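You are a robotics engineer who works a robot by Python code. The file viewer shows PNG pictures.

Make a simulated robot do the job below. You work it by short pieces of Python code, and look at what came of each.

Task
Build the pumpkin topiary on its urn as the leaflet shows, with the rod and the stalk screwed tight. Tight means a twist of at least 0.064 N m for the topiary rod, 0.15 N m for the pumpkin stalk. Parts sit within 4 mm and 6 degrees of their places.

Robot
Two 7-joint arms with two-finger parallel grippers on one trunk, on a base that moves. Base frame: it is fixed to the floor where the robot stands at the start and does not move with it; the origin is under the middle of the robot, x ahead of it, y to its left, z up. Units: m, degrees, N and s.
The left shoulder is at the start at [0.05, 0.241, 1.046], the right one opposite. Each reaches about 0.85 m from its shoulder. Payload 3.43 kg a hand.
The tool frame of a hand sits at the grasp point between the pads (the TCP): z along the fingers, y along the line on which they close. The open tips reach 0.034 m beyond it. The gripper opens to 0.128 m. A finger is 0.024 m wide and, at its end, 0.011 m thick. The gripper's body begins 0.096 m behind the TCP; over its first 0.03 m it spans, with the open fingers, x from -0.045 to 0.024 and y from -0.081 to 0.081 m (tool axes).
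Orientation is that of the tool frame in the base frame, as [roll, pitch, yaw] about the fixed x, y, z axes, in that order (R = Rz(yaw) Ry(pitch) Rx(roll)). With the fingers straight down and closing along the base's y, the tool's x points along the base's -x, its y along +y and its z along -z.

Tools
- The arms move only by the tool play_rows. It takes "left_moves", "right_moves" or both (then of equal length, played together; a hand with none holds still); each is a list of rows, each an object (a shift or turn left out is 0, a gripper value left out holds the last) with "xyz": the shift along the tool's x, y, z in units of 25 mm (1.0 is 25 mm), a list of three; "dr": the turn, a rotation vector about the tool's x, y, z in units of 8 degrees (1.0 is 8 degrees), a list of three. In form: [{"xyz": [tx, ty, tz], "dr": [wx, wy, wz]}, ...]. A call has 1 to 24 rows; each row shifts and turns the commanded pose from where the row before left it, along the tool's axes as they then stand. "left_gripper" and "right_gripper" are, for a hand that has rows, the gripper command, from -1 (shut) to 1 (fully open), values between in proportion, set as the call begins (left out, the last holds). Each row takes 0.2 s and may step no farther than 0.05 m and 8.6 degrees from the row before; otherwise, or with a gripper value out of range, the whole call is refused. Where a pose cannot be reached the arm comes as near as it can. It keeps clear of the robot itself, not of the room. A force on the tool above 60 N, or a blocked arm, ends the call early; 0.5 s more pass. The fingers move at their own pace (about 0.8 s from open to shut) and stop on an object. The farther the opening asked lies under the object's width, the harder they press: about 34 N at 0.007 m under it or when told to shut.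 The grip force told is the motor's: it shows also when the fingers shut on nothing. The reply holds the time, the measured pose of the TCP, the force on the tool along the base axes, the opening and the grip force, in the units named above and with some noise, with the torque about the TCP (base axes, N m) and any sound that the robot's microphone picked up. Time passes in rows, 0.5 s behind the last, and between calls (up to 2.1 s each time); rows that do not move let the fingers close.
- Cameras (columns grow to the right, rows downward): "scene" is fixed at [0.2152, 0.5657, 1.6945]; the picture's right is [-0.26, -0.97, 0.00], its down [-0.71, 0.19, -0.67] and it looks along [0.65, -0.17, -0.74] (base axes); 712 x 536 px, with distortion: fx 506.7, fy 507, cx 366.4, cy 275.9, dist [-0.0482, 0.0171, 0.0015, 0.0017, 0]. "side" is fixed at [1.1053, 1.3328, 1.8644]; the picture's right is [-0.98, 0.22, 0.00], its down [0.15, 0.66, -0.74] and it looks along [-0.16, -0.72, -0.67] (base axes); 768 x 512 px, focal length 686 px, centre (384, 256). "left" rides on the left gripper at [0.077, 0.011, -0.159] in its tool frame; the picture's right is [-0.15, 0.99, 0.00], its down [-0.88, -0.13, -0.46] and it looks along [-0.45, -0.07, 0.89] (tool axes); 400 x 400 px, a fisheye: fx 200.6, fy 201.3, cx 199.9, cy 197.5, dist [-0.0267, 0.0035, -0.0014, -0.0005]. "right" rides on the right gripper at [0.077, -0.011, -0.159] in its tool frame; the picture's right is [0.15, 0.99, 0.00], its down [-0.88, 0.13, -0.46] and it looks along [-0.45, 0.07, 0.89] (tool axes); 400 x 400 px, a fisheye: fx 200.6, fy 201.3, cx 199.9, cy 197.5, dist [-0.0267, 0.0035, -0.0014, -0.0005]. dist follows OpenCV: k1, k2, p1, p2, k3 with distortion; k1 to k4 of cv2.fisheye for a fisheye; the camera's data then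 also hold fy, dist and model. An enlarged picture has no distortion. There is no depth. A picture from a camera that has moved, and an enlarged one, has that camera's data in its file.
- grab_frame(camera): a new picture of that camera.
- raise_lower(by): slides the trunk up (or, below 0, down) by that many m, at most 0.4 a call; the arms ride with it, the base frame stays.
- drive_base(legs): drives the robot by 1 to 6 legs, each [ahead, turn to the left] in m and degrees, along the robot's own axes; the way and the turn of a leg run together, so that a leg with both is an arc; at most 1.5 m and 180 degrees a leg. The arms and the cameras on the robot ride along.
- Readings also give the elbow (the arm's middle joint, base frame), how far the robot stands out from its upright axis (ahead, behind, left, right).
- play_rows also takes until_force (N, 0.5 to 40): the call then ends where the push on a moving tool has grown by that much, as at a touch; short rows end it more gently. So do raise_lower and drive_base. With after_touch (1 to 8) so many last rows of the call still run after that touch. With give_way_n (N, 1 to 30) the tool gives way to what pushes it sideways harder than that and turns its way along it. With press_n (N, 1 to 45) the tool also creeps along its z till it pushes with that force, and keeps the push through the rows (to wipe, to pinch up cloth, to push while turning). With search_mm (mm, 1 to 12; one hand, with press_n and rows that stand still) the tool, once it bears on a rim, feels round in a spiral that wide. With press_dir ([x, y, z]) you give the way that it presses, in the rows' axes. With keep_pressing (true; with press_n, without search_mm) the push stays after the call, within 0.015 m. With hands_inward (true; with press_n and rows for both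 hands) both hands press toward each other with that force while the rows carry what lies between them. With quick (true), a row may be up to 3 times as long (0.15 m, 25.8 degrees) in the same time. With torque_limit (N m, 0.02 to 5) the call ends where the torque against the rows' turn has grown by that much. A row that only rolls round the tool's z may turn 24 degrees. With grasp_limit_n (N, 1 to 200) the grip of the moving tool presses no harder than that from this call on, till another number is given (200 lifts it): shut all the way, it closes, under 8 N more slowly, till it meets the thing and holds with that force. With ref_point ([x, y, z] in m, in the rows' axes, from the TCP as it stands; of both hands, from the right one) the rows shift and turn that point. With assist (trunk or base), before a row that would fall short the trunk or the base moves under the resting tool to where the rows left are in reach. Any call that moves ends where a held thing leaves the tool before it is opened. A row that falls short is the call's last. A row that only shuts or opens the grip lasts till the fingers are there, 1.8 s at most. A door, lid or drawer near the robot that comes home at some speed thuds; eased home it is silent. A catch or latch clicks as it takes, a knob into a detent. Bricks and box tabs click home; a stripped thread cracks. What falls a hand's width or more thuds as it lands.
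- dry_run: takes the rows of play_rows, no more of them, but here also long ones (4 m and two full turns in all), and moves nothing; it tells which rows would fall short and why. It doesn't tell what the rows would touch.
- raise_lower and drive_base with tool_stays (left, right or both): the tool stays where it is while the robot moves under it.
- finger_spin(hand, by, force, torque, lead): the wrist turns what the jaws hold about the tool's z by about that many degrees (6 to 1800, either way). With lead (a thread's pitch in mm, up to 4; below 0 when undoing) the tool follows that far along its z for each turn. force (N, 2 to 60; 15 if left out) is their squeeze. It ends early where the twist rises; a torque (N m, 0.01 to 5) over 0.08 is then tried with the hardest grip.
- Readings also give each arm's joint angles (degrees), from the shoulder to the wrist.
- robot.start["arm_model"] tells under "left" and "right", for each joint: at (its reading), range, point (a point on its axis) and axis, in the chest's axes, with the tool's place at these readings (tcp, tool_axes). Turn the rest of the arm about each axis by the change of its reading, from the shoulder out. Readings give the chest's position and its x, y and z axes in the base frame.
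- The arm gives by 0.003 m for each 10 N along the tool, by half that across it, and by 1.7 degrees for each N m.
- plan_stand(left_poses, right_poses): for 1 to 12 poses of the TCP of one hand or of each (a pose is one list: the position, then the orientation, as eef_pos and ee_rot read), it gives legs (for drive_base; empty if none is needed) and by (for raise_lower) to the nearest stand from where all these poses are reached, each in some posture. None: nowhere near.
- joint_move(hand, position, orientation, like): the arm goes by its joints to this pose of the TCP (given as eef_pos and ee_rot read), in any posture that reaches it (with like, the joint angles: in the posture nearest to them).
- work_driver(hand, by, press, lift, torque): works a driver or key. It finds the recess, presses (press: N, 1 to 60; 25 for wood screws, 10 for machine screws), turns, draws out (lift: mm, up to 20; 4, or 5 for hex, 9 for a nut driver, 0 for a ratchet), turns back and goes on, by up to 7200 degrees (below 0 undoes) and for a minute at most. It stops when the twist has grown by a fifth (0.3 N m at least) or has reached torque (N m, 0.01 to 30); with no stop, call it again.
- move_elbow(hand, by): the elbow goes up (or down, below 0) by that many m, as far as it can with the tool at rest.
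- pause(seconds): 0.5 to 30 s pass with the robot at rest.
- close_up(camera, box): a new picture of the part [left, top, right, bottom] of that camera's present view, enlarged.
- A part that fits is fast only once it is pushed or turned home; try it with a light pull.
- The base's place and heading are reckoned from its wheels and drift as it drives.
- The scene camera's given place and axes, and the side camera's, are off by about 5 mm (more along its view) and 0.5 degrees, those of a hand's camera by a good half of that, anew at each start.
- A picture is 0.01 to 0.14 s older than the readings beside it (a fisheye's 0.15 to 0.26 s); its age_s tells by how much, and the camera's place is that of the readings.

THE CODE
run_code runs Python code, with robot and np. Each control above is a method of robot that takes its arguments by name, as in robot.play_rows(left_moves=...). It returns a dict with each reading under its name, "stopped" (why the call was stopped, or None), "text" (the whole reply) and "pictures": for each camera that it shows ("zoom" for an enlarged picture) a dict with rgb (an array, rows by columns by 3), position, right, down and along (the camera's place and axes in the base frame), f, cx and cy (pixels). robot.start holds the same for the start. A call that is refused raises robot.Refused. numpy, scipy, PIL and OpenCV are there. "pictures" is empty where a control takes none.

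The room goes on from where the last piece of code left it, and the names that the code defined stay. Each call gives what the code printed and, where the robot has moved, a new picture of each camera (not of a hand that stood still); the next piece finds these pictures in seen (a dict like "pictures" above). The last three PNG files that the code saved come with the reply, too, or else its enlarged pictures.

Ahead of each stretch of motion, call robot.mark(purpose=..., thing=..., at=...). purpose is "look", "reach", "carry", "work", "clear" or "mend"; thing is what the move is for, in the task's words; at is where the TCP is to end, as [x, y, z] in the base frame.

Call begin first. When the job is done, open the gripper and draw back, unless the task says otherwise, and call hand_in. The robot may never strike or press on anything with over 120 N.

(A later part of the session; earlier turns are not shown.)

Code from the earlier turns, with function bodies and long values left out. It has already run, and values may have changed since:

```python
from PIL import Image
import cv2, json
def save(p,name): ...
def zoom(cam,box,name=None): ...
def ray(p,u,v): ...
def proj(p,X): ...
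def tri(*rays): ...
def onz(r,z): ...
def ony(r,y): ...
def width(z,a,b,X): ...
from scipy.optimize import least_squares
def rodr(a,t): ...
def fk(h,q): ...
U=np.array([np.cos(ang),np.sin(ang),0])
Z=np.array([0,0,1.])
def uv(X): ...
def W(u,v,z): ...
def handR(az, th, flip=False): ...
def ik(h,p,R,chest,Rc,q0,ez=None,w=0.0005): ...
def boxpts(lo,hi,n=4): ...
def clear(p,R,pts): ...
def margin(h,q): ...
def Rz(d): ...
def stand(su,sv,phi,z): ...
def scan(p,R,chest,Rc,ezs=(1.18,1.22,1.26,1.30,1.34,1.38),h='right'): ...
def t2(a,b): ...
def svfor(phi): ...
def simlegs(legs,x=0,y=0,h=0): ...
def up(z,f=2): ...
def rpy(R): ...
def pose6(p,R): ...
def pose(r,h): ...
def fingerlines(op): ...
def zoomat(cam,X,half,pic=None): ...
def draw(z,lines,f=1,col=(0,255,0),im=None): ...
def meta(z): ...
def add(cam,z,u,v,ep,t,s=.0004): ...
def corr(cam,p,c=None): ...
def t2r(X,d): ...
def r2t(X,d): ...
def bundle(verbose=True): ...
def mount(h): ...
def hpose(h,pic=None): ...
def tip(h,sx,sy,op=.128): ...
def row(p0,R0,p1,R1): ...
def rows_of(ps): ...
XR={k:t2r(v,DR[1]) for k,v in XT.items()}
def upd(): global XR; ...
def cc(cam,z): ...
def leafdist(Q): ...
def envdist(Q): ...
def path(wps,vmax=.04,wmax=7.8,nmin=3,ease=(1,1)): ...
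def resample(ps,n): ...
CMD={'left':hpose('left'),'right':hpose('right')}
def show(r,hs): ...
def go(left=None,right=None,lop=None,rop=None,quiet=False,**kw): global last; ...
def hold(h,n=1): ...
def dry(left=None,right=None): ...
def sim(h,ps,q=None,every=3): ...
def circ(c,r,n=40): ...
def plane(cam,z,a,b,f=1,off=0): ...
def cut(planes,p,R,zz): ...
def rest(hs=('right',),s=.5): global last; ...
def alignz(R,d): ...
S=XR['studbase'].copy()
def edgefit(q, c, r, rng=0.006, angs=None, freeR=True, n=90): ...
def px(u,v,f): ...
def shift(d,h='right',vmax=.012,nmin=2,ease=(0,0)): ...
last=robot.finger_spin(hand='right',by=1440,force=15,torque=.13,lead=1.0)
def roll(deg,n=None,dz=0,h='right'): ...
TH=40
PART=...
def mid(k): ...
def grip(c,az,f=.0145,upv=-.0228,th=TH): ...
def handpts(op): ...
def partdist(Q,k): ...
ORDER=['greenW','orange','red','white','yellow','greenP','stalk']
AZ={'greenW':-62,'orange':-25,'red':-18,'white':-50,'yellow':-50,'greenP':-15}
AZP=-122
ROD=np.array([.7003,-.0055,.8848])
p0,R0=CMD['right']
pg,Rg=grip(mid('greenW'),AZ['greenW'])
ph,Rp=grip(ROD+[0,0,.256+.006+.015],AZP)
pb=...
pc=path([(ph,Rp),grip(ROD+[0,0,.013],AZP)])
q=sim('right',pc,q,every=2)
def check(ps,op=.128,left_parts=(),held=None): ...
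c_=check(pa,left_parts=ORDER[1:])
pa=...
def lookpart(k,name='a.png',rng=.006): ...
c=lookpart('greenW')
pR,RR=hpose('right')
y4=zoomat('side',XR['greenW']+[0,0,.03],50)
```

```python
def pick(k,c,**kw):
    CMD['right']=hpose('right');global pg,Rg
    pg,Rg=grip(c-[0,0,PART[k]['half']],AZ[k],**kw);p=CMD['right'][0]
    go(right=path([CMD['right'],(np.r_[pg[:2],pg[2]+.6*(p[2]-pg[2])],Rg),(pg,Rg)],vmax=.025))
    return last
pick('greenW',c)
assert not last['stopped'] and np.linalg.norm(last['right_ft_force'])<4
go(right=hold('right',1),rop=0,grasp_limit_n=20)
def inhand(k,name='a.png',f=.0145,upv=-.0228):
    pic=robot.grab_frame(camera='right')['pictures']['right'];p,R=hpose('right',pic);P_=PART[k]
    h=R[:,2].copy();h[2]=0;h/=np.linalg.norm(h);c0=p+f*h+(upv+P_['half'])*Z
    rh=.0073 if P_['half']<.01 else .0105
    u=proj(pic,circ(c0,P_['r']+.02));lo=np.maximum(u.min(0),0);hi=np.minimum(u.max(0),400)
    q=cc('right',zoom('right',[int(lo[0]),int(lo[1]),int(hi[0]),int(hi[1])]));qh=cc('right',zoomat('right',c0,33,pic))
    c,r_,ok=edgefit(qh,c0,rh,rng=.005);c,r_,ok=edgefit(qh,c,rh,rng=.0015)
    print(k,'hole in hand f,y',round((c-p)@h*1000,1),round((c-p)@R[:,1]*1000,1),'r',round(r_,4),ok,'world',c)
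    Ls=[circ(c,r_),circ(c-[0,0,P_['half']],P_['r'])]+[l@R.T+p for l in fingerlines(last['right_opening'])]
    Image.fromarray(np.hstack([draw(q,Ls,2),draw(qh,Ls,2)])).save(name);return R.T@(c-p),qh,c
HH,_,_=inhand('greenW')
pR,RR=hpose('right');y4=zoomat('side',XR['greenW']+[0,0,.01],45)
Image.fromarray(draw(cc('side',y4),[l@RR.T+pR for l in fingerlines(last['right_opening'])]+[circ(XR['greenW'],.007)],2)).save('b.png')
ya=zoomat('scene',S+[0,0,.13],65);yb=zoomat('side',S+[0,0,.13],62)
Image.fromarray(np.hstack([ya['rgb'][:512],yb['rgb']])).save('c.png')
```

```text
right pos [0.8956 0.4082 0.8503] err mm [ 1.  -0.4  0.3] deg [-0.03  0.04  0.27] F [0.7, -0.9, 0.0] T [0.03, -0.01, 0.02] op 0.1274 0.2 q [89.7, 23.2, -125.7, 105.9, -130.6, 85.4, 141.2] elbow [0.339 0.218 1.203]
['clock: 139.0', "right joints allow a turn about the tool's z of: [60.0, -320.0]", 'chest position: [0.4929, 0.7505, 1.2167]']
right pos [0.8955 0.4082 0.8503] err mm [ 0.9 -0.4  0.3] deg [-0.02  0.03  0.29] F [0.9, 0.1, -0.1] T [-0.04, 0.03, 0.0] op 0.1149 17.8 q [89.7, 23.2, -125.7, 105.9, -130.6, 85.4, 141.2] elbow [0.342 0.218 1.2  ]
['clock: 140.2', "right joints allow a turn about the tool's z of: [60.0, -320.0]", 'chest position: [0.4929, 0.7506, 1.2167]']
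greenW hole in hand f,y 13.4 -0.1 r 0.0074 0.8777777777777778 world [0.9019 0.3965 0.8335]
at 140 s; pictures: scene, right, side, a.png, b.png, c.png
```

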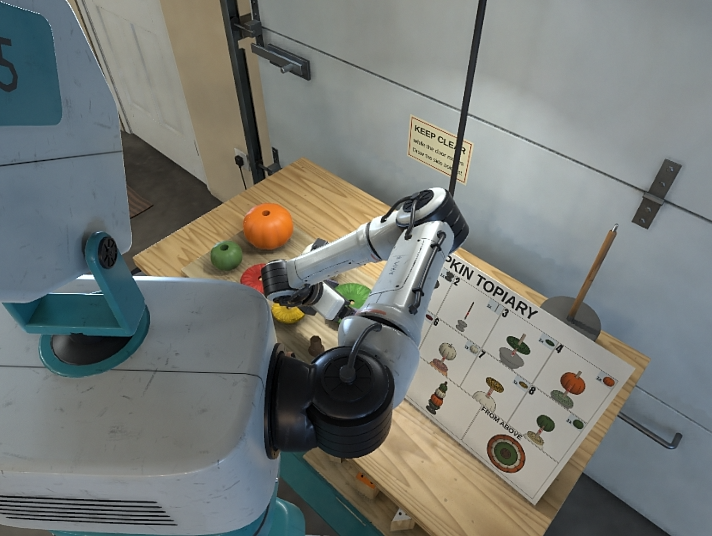

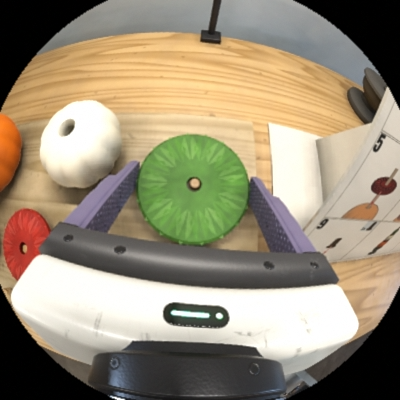

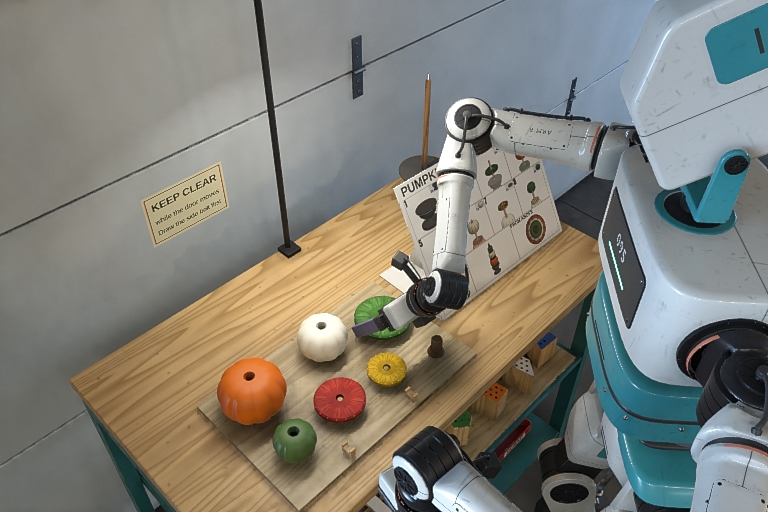

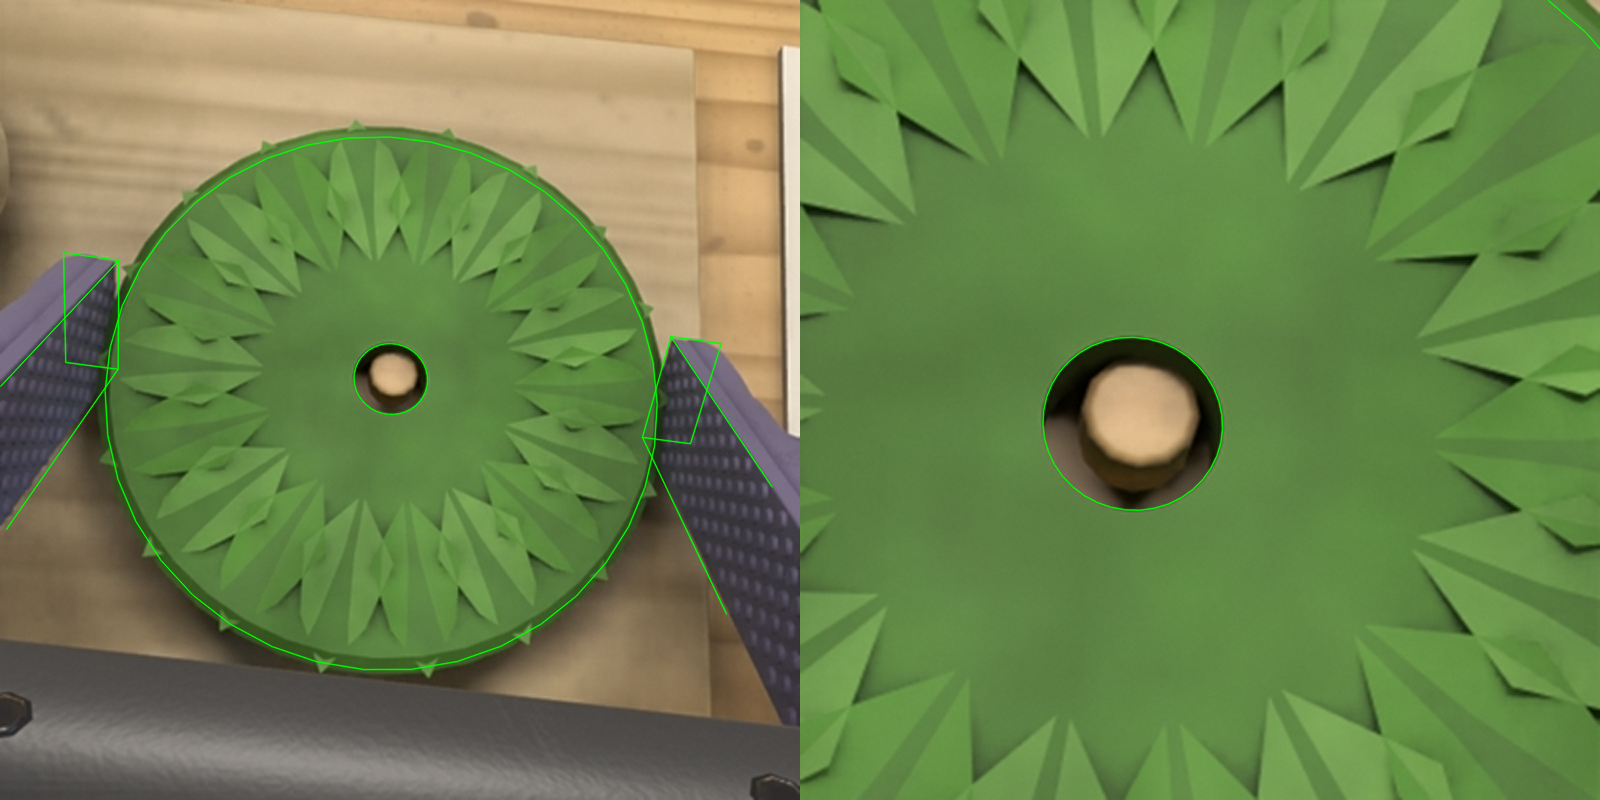

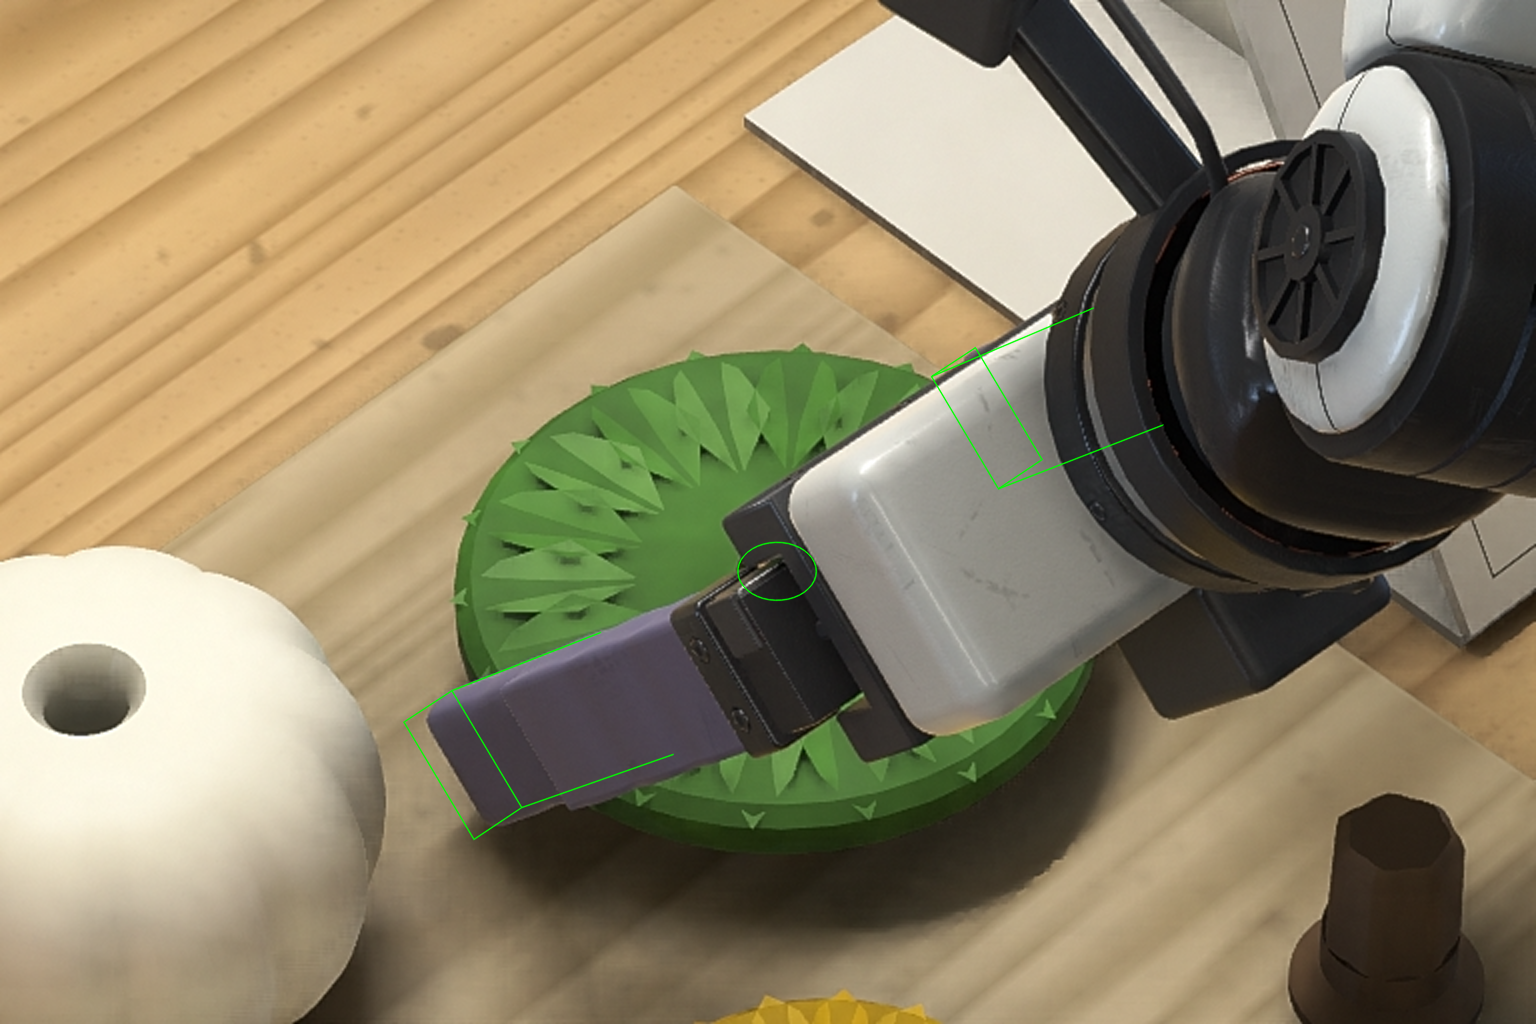

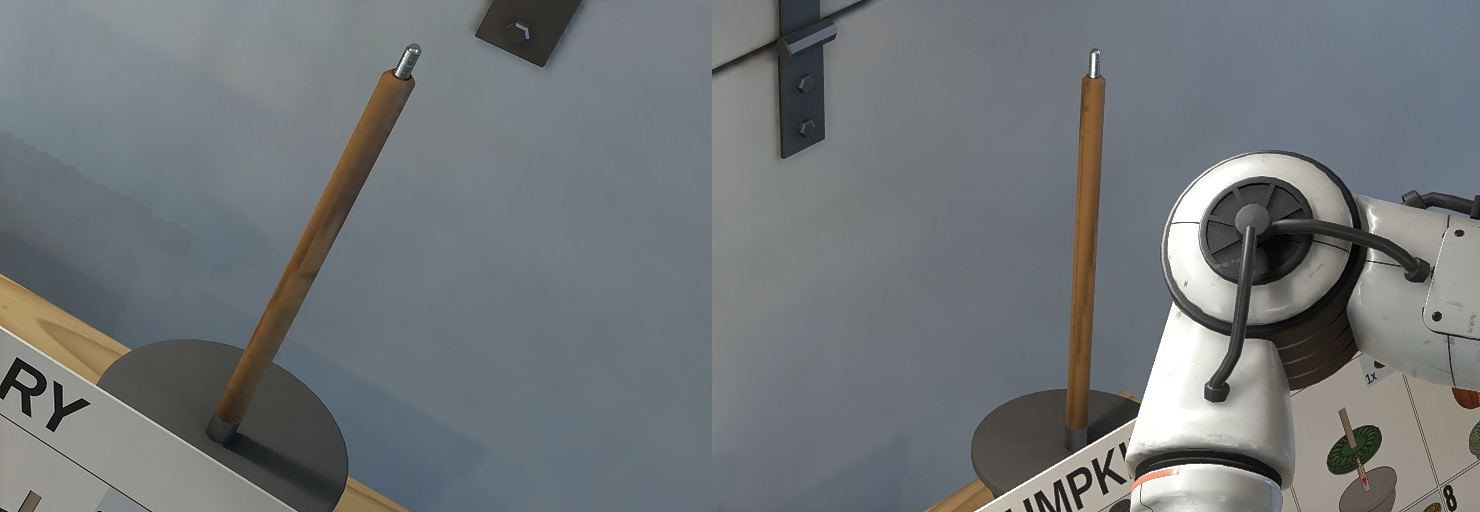

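```python
TIPf,e=tri(ray(cc('scene',ya),415,48),ray(cc('side',yb),384,51));Bf,e2=tri(ray(cc('scene',ya),220,434),ray(cc('side',yb),364,445));print(TIPf,Bf,e,e2)
TIP=np.array([.7005,-.0053,TIPf[2]]);assert abs(TIP[2]-1.141)<.004
def heldpts(k,HH):
    P_=PART[k];R=handR(0,TH);return np.vstack([circ(R@HH-[0,0,z],P_['r'],24) for z in (0,2*P_['half'])])@R
def over(HH,top,az=AZP):
    R=handR(az,TH);return np.array(top)-R@HH,R
hP=np.array([np.cos(np.radians(AZP)),np.sin(np.radians(AZP)),0])
ph,Rp=over(HH,TIP+[0,0,.012+.011]-.003*hP)
pb=path([CMD['right'],(pg+[0,0,.06],Rg),(pg+[0,0,.10]+.014*U,Rg),(W(.585,.27,1.04),handR(-66,TH)),(W(.53,.33,1.16),handR(-78,TH)),(W(.38,.41,1.205),handR(-98,TH)),(ph-.04*hP+[0,0,.018],handR(-119,TH)),(ph,Rp)])
c_=check(pb,.115,ORDER[1:],heldpts('greenW',HH));print(len(pb),c_,dry(right=pb));assert c_['env'][0]>=14
robot.mark(purpose='carry',thing='green wreath',at=over(HH,np.r_[TIP[:2],.904])[0].tolist())
go(right=pb,quiet=True);rest()
HH2,qh,c=inhand('greenW');print(HH2-HH)
y4=zoomat('side',TIP,40);Image.fromarray(up(y4,2)).save('b.png')
```

```text
[ 0.6962 -0.0057  1.1407] [ 0.696  -0.0057  0.8856] [0.00012390942759073388, 0.00012390942759077345] [0.0002666163333175796, 0.00026661633331752886]
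23 {'env': (25, 2.0), 'orange': 156, 'red': 87, 'white': 12, 'yellow': 38, 'greenP': 191, 'stalk': 46} every row is in reach
right pos [0.7114 0.0081 1.1798] err mm [ 2.3 -0.5 -0.7] deg [-0.11  0.09  0.06] F [0.3, -1.0, 0.0] T [0.01, -0.01, -0.04] op 0.1149 18.0 q [132.7, 63.8, -125.2, 74.4, -114.0, 110.3, 100.7] elbow [0.103 0.192 1.311]
['clock: 145.5', 'chest position: [0.4929, 0.7506, 1.2167]']
greenW hole in hand f,y 11.8 -0.4 r 0.0062 0.8555555555555555 world [ 0.7056 -0.0021  1.163 ]
[-0.0013 -0.0004 -0.001 ]
at 146 s; pictures: scene, right, side, a.png, b.png
```

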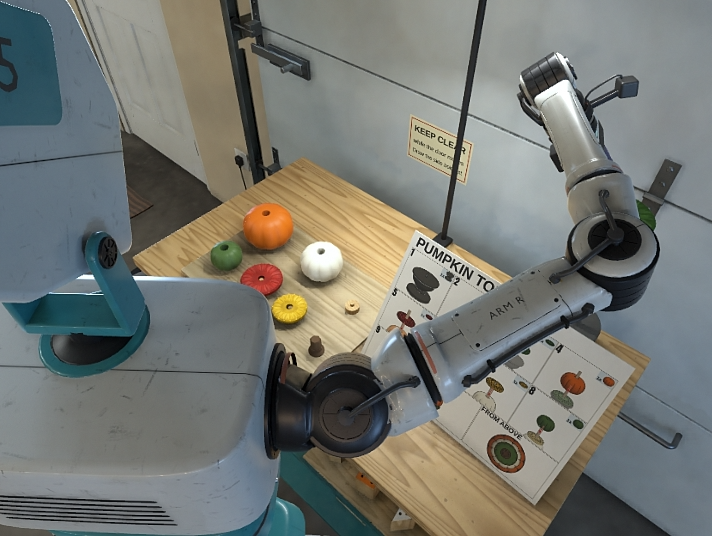

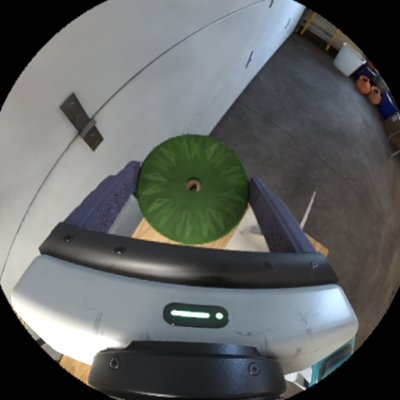

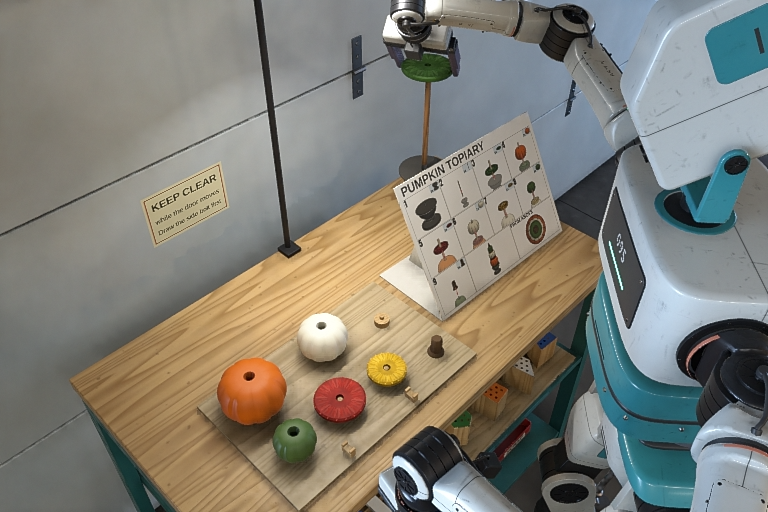

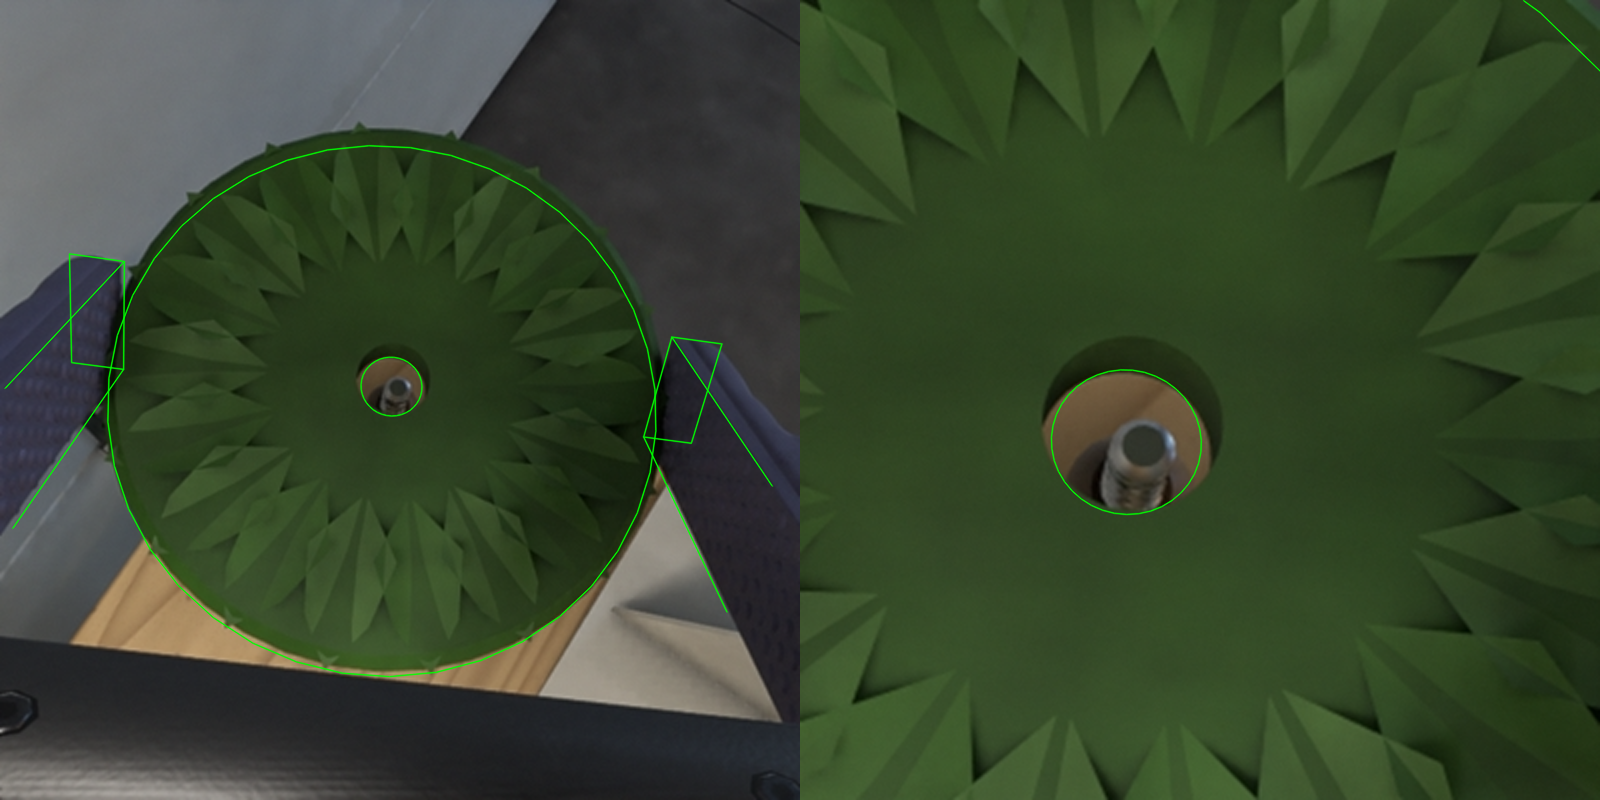

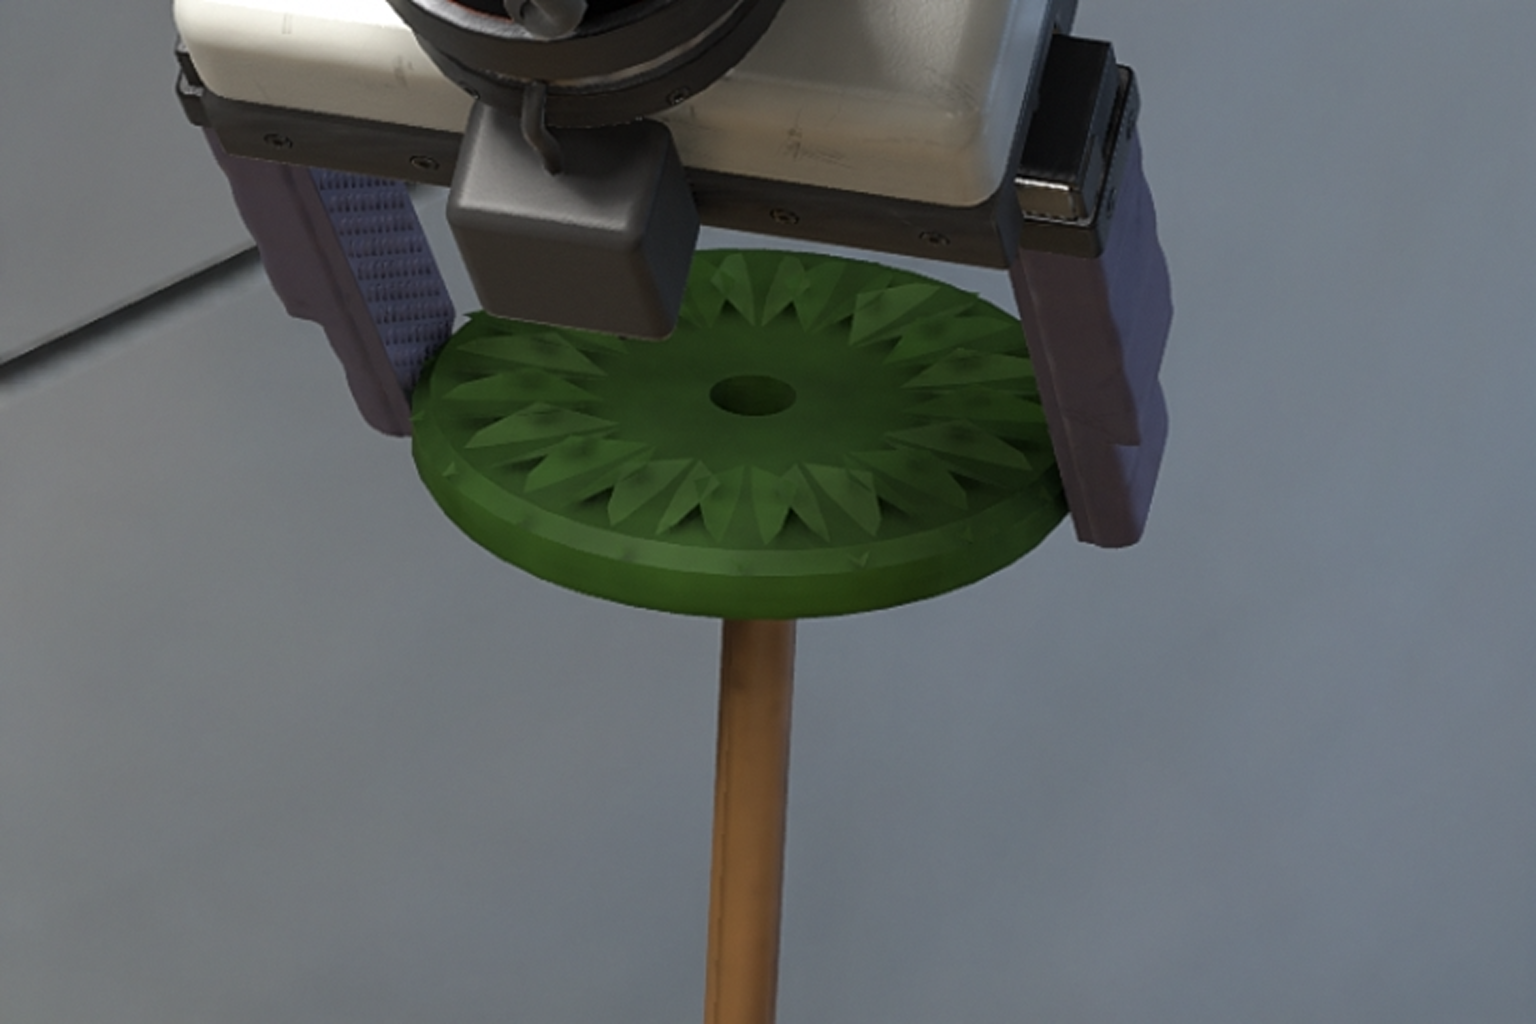

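```python
def offset(HH,qh,tippx,ys,holepx):
    p,R=hpose('right');H=p+R@HH;o,d=ray(qh,*tippx);o2,d2=ray(cc('side',ys),*holepx)
    s=least_squares(lambda x:np.r_[np.cross(TIPf-o-x,d)*3,np.cross(H+x-o2,d2)],np.zeros(3))
    print('true-reading',(s.x*1000).round(1),'res',round(np.linalg.norm(s.fun)*1000,2),'tip-hole',((TIPf-H-s.x)*1000).round(1));return TIPf-H-s.x
d=offset(HH,qh,px(343,443,2),y4,px(752,396,2))
```

```text
true-reading [-3.9  0.7 -0.3] res 0.5 tip-hole [ -4.4  -3.1 -22. ]
at 146 s; pictures: none, as the robot has not moved
```

```python
def thread(d,depth,gap=.006,**kw):
    p,R=CMD['right'];dd=np.r_[d[:2],0];n=int(np.ceil((depth-gap)/.005))
    ps=[(p,R),(p+dd*.6-[0,0,gap*.3],R),(p+dd-[0,0,gap],R)]+[(p+dd-[0,0,gap+(depth-gap)*k/n],R) for k in range(1,n+1)]
    return go(right=ps,until_force=6,**kw)
thread(d,.05)
def peek(name='a.png',half=36):
    pic=robot.grab_frame(camera='right')['pictures']['right'];p,R=hpose('right',pic)
    z=zoomat('right',p+R@HH,half,pic);ys=zoom('side',[330,20,600,200])
    Image.fromarray(np.hstack([cv2.resize(z['rgb'],(512,512),interpolation=cv2.INTER_CUBIC),ys['rgb']])).save(name);return cc('right',z)
qh=peek()
```

```text
right pos [0.707  0.0041 1.1334] err mm [ 2.2 -1.4  2.9] deg [-0.07  0.13  0.05] F [0.2, -0.2, -0.2] T [0.0, -0.02, 0.0] op 0.1149 17.8 q [128.4, 67.3, -125.7, 78.2, -115.1, 106.5, 104.8] elbow [0.095 0.194 1.292]
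['clock: 148.1', "right joints allow a turn about the tool's z of: [70.0, -280.0]", 'chest position: [0.4929, 0.7505, 1.2167]']
at 148 s; pictures: scene, right, side, a.png
```

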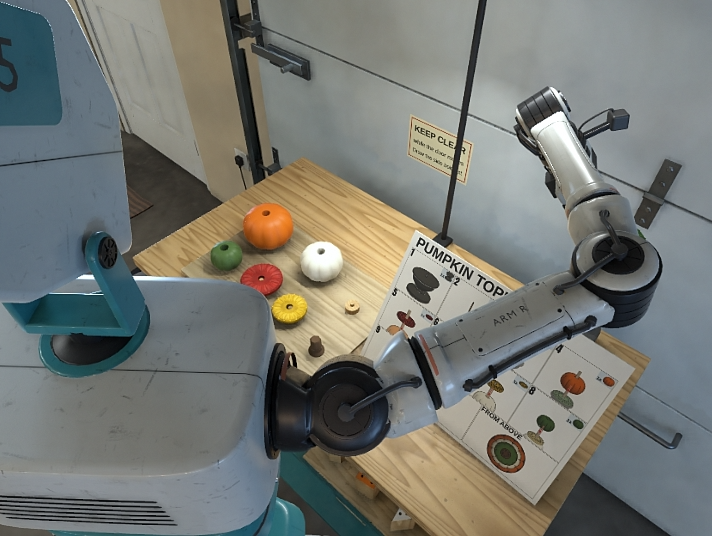

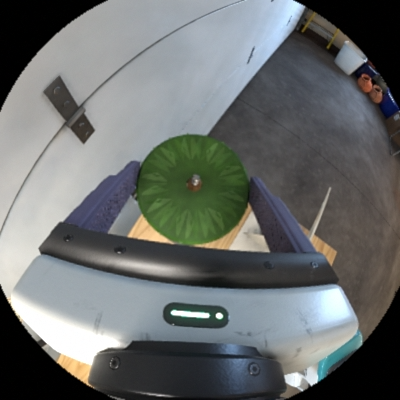

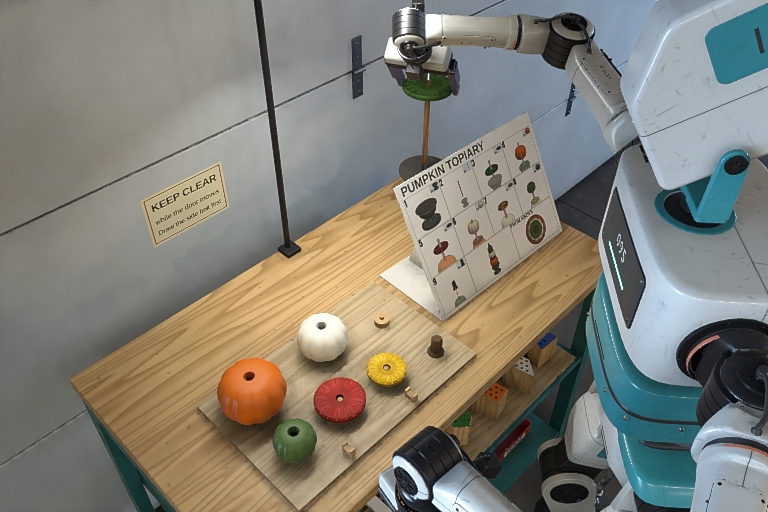

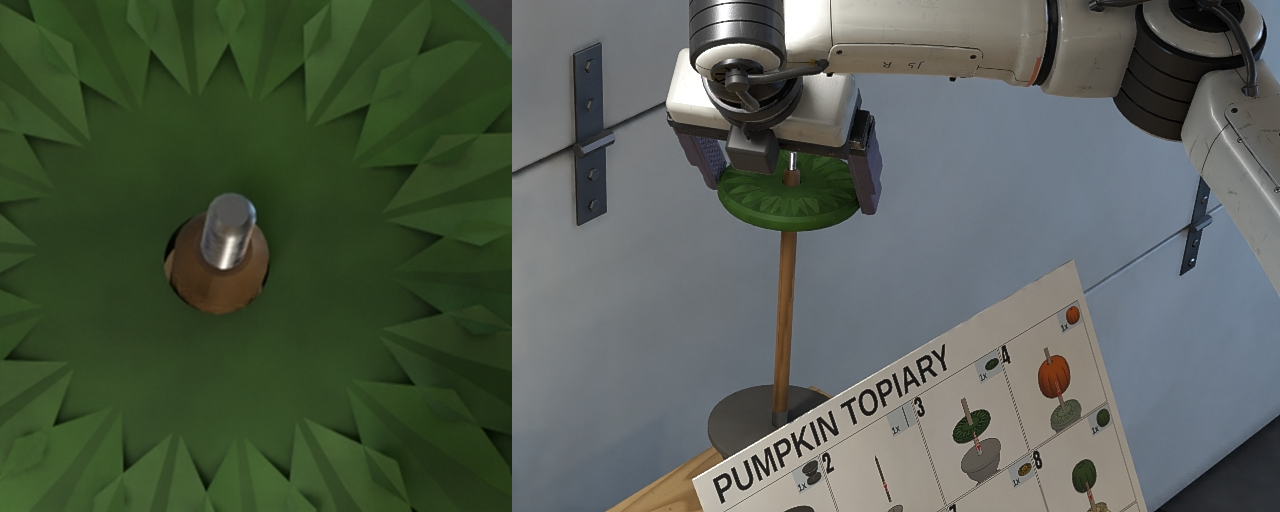

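```python
def armclear():
    p,R=hpose('right');ch=np.array(last['chest position']);Rc=np.array(last['chest axes']).T
    return (clear(p,R,fk('right',last['right_joint angles'])[2]@Rc.T+ch)*1000).round()
p,R=CMD['right'];p2=p-.0008*hP
go(right=path([(p,R),(p2-[0,0,.01],R),(np.r_[p2[:2],.962],R)],vmax=.02))
print(armclear());qh=peek('a.png',60)
q=sim('right',shift([0,0,-.041]))
```

```text
right pos [0.7067 0.0052 0.9632] err mm [ 1.6 -1.   1.2] deg [-0.02 -0.   -0.  ] F [0.7, 1.4, 1.1] T [0.01, -0.01, 0.01] op 0.1149 17.8 q [106.0, 68.4, -126.0, 79.6, -116.3, 88.7, 119.5] elbow [0.103 0.206 1.244]
['clock: 150.7', "right joints allow a turn about the tool's z of: [50.0, -290.0]", 'chest position: [0.4915, 0.7507, 1.217]']
[ 48.  74.  64. 142.]
0 [ 106.   68. -126.   80. -116.   89.  120.] 0.0 [0.1  0.21 1.24] [ 47.  71.  62. 142.]
3 [ 102.   67. -127.   78. -116.   85.  122.] 0.0 [0.11 0.21 1.23] [ 60.  61.  41. 133.]
4 [ 100.   66. -127.   78. -116.   83.  123.] 0.0 [0.11 0.21 1.23] [ 65.  58.  34. 129.]
at 151 s; pictures: scene, right, side, a.png
```

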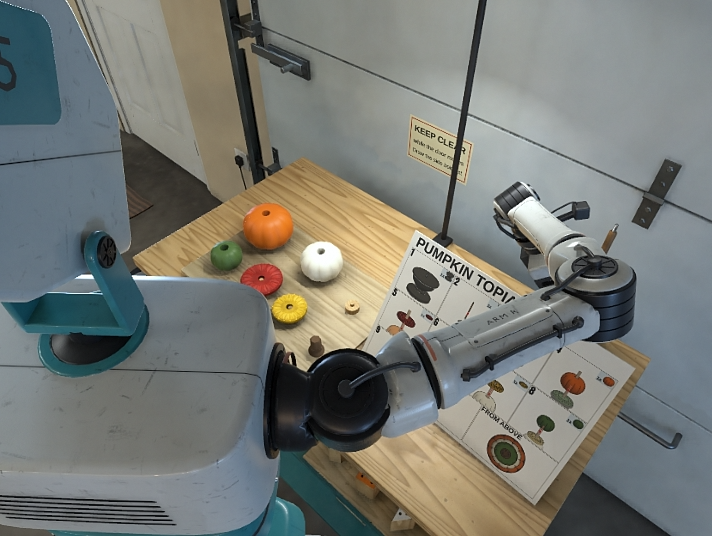

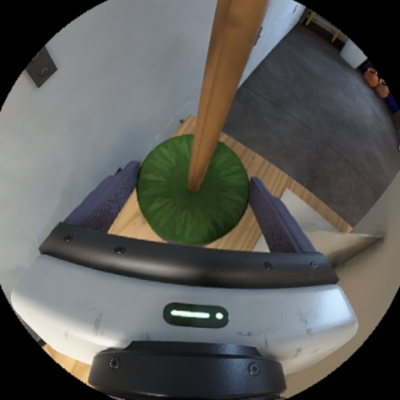

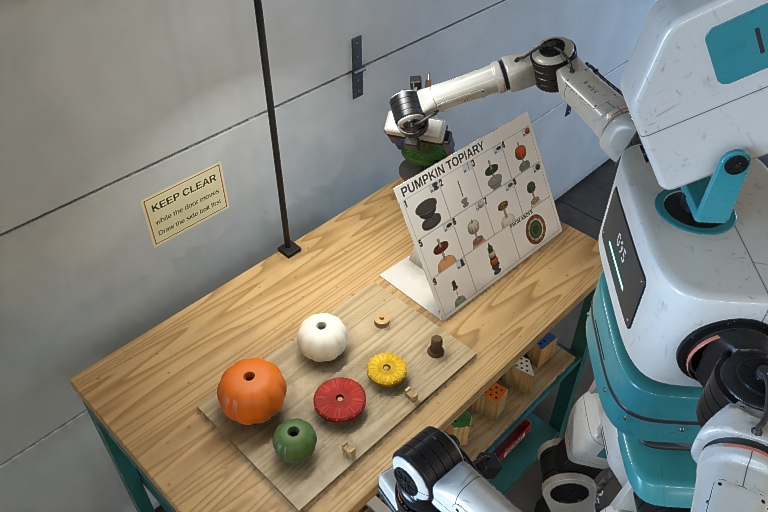

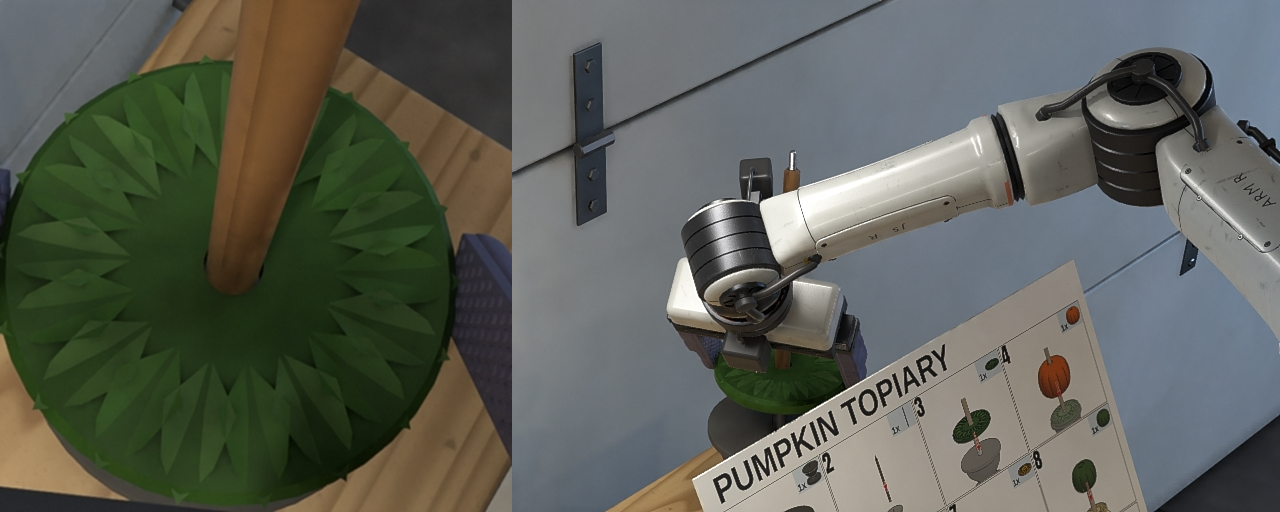

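```python
go(right=shift(np.r_[-.0004*hP[:2],.9205-CMD['right'][0][2]],vmax=.005),until_force=5);print(armclear())
assert hpose('right')[0][2]<.928
GP=dict(f=.0077,upv=-.0092)
def leave():
    p,R=CMD['right'];w=[(p,R),(p+[0,0,.04]+.004*U,R)]
    if p[2]<1.02: w.append((np.r_[(p+.07*U)[:2],1.10],handR(-119,TH)))
    else: w.append((np.r_[(p+.08*U)[:2],max(1.13,p[2]+.07)],handR(-118,TH)))
    return w+[(W(.39,.41,1.18),handR(-97,TH))]
pg,Rg=grip(mid('orange'),AZ['orange'],**GP)
pa=path(leave()+[(W(.60,.32,1.13),handR(-58,TH)),(pg+[0,0,.13]-.02*U,Rg),(pg+[0,0,.06],Rg)],vmax=.047,wmax=8.3)
c_=check(pa,left_parts=ORDER[2:]);print(len(pa),c_,dry(right=pa));assert c_['env'][0]>=25
robot.mark(purpose='clear',thing='green wreath',at=leave()[2][0].tolist())
go(right=hold('right',1),rop=.128);qh=peek('b.png',70)
robot.mark(purpose='reach',thing='orange pumpkin',at=pg.tolist())
go(right=pa,quiet=True);rest()
c=lookpart('orange')
ya=zoomat('scene',S+[0,0,.13],65);yb=zoomat('side',S+[0,0,.13],62)
Image.fromarray(np.hstack([ya['rgb'][:512],yb['rgb']])).save('c.png')
```

```text
right pos [0.7066 0.0041 0.9214] err mm [ 1.2 -2.5  0.9] deg [-0.14  0.2   0.08] F [-1.0, 0.3, 0.9] T [-0.11, -0.02, -0.04] op 0.1149 17.3 q [96.3, 67.1, -121.0, 77.0, -118.1, 85.2, 121.9] elbow [0.111 0.206 1.221]
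['clock: 152.8', "right joints allow a turn about the tool's z of: [50.0, -290.0]", 'chest position: [0.494, 0.7519, 1.2161]']
[ 67.  60.  33. 122.]
24 {'env': (44, 2.25), 'red': 122, 'white': 63, 'yellow': 173, 'greenP': 67, 'stalk': 258} every row is in reach
right pos [0.7066 0.0042 0.9212] err mm [ 1.2 -2.4  0.7] deg [-0.17  0.16  0.12] F [-0.2, 0.2, 1.2] T [-0.01, 0.0, 0.03] op 0.128 0.1 q [96.3, 67.2, -121.0, 77.2, -118.2, 85.2, 122.0] elbow [0.111 0.206 1.221]
['clock: 153.4', "right joints allow a turn about the tool's z of: [50.0, -290.0]", 'chest position: [0.494, 0.7519, 1.2161]']
right pos [1.1684 0.5375 0.9195] err mm [2.3 1.  0.8] deg [-0.12  0.02  0.07] F [0.6, 0.5, 0.1] T [0.01, -0.02, 0.03] op 0.128 0.2 q [86.3, -6.0, -112.3, 44.6, -117.5, 55.6, 76.0] elbow [0.472 0.127 1.187]
['clock: 159.1', 'chest position: [0.4914, 0.7494, 1.2176]']
orange hole [1.1733 0.5354 0.8921] d [0.3 2.1 0. ] r 0.0099 0.5333333333333333
at 159 s; pictures: scene, right, side, b.png, a.png, c.png
```

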